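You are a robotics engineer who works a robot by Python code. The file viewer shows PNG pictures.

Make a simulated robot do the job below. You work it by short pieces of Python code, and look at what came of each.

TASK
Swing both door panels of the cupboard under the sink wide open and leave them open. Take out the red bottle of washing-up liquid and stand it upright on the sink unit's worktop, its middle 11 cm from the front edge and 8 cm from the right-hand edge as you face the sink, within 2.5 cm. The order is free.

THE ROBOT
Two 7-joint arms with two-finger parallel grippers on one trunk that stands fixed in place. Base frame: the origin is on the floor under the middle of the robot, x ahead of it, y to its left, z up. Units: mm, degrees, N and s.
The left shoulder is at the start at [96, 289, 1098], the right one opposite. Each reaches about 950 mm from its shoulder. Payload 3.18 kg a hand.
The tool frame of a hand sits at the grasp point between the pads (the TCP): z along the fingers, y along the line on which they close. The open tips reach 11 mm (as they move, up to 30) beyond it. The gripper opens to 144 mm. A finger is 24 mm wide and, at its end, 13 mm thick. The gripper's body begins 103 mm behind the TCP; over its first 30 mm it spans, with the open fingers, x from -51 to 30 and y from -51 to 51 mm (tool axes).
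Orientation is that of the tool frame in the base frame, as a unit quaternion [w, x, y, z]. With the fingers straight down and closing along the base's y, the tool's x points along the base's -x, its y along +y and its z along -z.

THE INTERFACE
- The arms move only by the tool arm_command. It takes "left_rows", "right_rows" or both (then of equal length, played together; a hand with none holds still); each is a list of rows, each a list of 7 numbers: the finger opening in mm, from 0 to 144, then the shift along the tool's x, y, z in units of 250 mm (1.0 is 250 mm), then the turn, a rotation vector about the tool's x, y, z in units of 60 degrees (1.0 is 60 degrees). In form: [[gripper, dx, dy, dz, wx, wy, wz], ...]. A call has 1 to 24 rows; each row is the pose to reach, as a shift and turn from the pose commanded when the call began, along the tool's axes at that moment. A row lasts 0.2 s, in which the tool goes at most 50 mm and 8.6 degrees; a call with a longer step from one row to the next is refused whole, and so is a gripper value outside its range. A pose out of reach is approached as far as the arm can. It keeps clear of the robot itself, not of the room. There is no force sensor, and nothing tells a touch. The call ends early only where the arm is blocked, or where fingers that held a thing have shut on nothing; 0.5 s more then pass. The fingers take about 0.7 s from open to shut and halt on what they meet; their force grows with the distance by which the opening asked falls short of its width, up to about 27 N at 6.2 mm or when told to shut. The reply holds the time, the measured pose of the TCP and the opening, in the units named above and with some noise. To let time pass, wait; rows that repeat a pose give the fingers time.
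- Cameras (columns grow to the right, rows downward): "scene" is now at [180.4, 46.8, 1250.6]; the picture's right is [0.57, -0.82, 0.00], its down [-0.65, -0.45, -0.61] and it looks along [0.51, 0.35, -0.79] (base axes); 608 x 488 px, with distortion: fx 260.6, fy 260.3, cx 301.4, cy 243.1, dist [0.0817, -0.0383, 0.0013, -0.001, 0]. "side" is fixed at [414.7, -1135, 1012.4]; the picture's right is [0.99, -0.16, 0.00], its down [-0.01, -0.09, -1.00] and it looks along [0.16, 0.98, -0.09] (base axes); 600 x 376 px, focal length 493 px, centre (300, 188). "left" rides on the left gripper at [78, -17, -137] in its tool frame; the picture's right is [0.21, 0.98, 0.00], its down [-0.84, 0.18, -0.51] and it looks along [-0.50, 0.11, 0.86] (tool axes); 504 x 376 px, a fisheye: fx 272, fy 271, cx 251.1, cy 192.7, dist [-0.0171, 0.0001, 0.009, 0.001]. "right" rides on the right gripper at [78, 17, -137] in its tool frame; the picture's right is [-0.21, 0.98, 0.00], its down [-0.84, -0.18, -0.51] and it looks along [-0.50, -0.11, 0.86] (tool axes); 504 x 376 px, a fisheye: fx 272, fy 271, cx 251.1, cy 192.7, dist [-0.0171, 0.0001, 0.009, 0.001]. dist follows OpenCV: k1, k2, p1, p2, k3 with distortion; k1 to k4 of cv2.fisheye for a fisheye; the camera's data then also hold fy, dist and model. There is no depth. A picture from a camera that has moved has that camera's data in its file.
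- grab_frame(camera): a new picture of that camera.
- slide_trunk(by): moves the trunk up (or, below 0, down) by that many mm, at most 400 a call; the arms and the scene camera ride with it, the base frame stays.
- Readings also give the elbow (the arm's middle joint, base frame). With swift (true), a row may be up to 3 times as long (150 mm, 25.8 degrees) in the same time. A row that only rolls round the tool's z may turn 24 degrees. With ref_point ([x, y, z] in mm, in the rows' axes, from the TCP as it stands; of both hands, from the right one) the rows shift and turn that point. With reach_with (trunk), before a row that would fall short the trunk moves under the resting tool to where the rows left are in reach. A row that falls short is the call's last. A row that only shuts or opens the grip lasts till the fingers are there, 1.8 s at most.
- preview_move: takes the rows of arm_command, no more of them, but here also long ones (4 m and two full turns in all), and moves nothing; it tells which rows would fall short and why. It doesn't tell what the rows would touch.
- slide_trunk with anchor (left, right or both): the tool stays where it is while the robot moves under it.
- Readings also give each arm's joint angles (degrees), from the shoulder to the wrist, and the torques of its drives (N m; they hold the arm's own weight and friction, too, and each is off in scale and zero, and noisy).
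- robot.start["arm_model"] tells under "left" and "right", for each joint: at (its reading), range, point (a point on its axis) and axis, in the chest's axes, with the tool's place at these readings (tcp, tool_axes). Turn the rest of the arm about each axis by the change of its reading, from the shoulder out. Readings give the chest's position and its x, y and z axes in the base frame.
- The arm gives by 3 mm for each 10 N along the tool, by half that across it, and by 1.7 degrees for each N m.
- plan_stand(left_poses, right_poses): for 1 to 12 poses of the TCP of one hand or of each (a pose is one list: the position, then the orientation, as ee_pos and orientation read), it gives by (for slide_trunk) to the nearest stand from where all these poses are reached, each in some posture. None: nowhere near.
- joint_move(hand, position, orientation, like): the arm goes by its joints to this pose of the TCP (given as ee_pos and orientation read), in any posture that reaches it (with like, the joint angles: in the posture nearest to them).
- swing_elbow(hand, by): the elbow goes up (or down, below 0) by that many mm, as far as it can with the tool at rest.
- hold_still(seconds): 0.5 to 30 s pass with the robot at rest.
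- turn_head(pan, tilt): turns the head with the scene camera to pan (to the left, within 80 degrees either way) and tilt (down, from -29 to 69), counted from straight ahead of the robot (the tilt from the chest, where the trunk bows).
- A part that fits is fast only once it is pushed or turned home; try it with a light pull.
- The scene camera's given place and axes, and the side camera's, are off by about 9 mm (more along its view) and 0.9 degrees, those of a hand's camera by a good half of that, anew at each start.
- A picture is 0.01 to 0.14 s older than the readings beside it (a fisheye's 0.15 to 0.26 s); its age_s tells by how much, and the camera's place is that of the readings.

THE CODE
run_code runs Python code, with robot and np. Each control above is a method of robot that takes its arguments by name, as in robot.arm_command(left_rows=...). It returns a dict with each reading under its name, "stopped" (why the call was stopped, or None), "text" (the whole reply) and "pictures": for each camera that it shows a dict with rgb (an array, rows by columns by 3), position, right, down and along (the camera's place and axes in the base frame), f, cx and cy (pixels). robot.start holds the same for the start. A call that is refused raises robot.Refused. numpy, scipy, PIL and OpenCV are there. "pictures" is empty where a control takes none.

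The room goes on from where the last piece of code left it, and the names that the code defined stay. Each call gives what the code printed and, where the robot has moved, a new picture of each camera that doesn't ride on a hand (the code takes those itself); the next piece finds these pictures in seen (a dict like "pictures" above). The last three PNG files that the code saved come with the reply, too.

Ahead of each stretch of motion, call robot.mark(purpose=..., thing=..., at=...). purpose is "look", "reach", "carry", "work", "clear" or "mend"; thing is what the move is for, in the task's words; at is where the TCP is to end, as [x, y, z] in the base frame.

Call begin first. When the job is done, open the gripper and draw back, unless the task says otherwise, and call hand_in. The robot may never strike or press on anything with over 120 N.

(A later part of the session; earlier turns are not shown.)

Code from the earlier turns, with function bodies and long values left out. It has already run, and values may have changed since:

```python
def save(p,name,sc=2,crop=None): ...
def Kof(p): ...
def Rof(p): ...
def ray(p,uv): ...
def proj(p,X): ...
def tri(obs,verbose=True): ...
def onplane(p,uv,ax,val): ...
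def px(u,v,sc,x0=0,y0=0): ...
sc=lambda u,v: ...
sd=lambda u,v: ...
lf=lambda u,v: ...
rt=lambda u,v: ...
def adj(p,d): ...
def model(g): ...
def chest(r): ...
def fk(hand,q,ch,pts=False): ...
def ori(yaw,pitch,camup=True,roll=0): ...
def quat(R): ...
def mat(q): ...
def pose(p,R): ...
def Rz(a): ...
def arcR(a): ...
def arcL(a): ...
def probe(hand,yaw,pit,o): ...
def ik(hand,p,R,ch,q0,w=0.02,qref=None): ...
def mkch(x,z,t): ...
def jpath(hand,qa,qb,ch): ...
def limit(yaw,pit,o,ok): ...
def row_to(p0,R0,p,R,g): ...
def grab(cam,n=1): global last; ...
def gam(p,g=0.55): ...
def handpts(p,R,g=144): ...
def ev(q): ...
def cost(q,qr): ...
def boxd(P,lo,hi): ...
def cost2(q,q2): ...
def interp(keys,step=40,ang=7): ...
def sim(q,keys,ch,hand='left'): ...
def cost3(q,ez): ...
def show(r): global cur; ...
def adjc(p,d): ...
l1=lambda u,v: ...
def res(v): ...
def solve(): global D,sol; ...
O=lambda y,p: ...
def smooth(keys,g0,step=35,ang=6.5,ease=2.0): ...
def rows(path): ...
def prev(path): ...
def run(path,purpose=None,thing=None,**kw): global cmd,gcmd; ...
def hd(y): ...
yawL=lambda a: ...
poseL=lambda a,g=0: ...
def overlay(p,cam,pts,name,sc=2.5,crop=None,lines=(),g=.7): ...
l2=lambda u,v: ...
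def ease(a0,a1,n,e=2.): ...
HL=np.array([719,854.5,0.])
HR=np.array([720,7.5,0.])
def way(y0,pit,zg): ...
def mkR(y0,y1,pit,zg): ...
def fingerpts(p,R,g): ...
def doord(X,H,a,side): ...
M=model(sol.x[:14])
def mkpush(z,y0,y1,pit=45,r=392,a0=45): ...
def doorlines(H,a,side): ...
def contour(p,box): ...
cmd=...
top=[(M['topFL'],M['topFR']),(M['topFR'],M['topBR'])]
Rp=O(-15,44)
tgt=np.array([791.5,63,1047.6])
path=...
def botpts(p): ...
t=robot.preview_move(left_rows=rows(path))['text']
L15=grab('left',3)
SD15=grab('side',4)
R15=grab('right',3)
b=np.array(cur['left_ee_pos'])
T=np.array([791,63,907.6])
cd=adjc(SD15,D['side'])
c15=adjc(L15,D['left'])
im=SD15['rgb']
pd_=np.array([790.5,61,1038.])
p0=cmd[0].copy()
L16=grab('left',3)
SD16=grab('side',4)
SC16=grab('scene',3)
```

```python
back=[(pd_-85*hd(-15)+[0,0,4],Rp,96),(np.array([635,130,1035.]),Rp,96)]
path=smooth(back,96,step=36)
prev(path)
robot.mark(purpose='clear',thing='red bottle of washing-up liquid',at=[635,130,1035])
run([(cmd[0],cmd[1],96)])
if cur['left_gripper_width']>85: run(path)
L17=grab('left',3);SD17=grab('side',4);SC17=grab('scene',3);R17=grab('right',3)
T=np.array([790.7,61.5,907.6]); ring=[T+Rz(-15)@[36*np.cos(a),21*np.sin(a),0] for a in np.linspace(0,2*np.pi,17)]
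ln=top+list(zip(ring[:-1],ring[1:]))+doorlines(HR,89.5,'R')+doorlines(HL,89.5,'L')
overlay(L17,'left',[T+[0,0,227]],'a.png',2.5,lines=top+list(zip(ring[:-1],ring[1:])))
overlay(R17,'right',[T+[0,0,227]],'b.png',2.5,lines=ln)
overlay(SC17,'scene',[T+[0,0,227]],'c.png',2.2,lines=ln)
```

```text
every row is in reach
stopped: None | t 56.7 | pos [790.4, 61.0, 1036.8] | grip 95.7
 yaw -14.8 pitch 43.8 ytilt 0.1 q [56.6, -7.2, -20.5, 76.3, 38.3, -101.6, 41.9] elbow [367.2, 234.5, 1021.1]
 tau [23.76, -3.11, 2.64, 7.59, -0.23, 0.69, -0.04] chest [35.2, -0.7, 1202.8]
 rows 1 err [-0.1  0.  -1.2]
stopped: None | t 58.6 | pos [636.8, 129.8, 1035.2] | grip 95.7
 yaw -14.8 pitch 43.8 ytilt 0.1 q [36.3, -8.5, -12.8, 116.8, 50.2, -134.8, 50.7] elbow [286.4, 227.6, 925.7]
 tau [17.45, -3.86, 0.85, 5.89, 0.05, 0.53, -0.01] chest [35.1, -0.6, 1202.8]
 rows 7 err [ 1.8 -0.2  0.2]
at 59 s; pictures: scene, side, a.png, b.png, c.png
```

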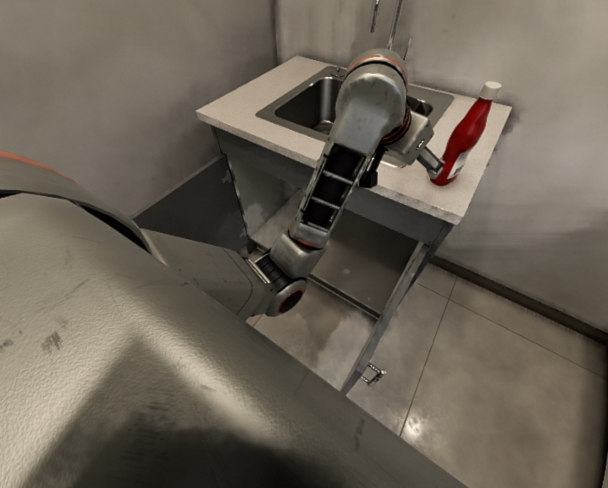

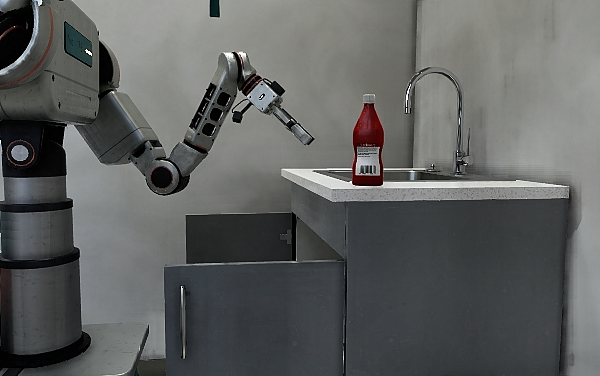

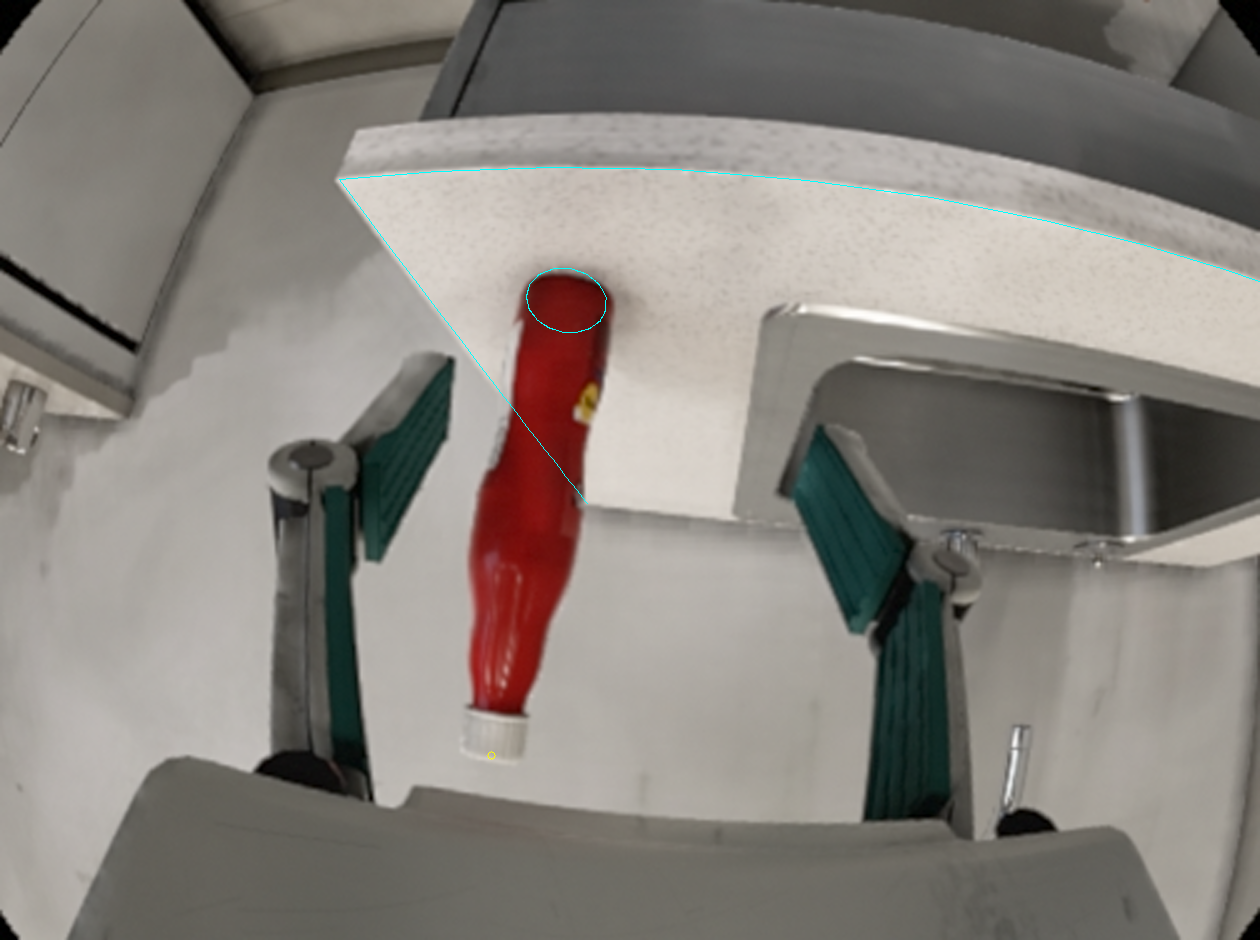

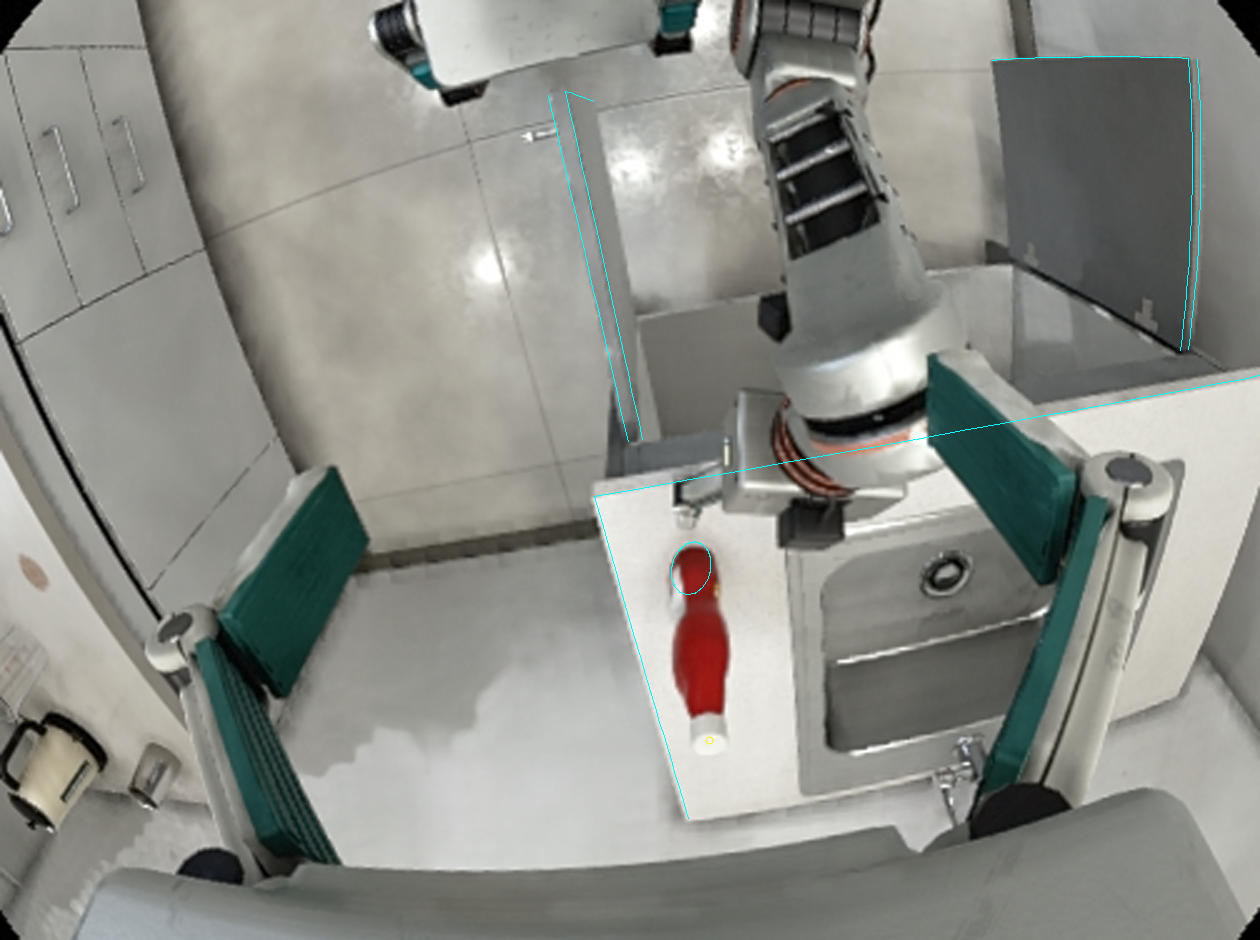

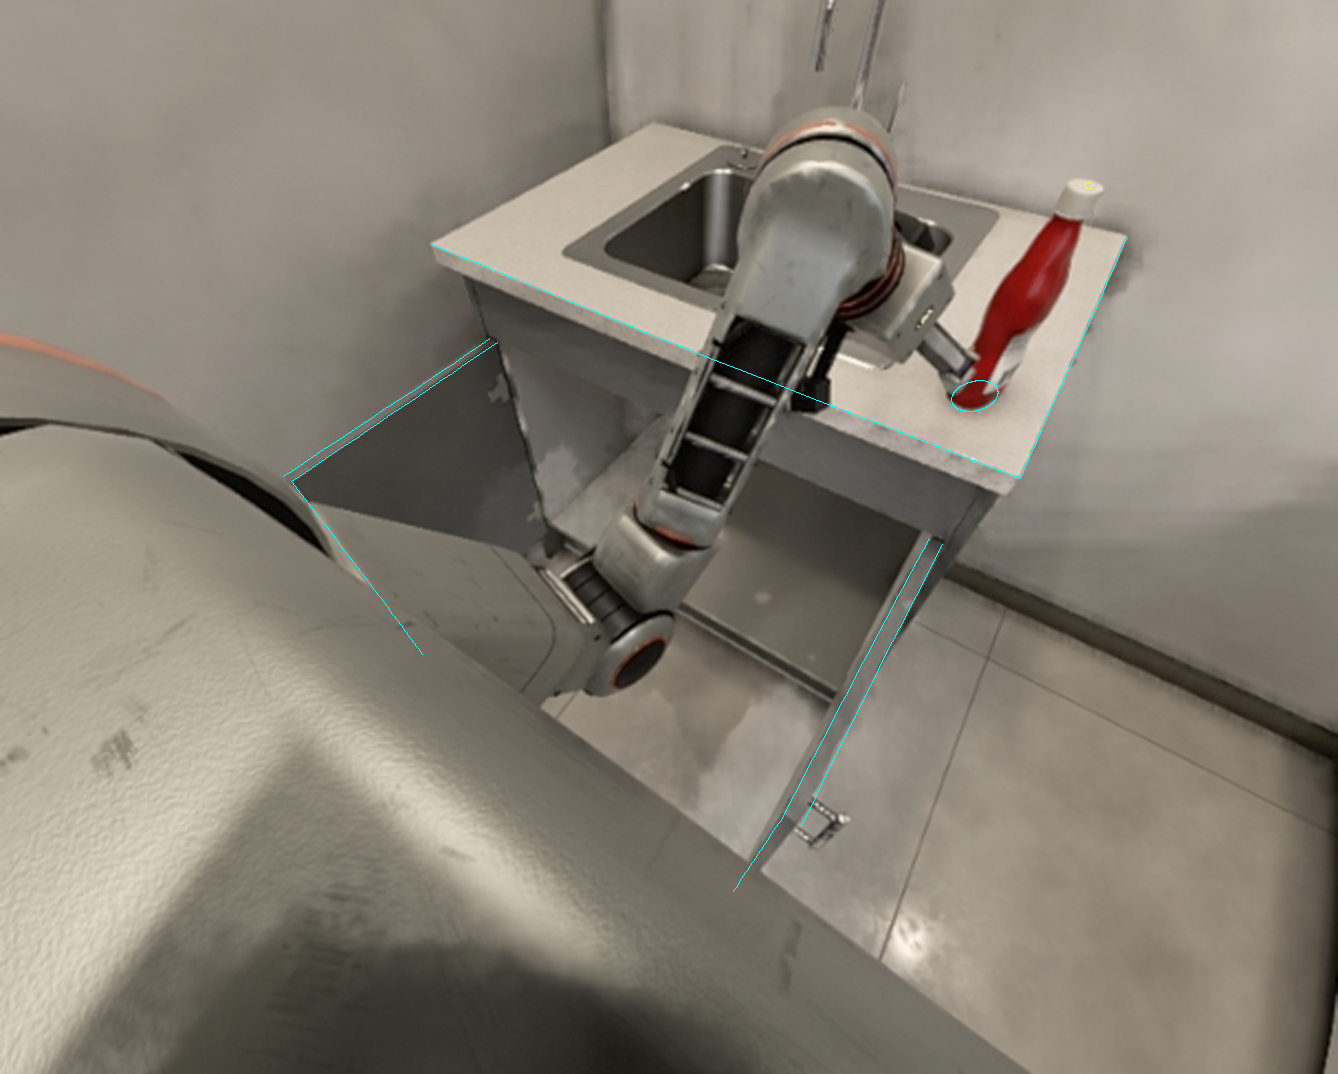

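Request:
hand_in()

```text
Handed in.
```

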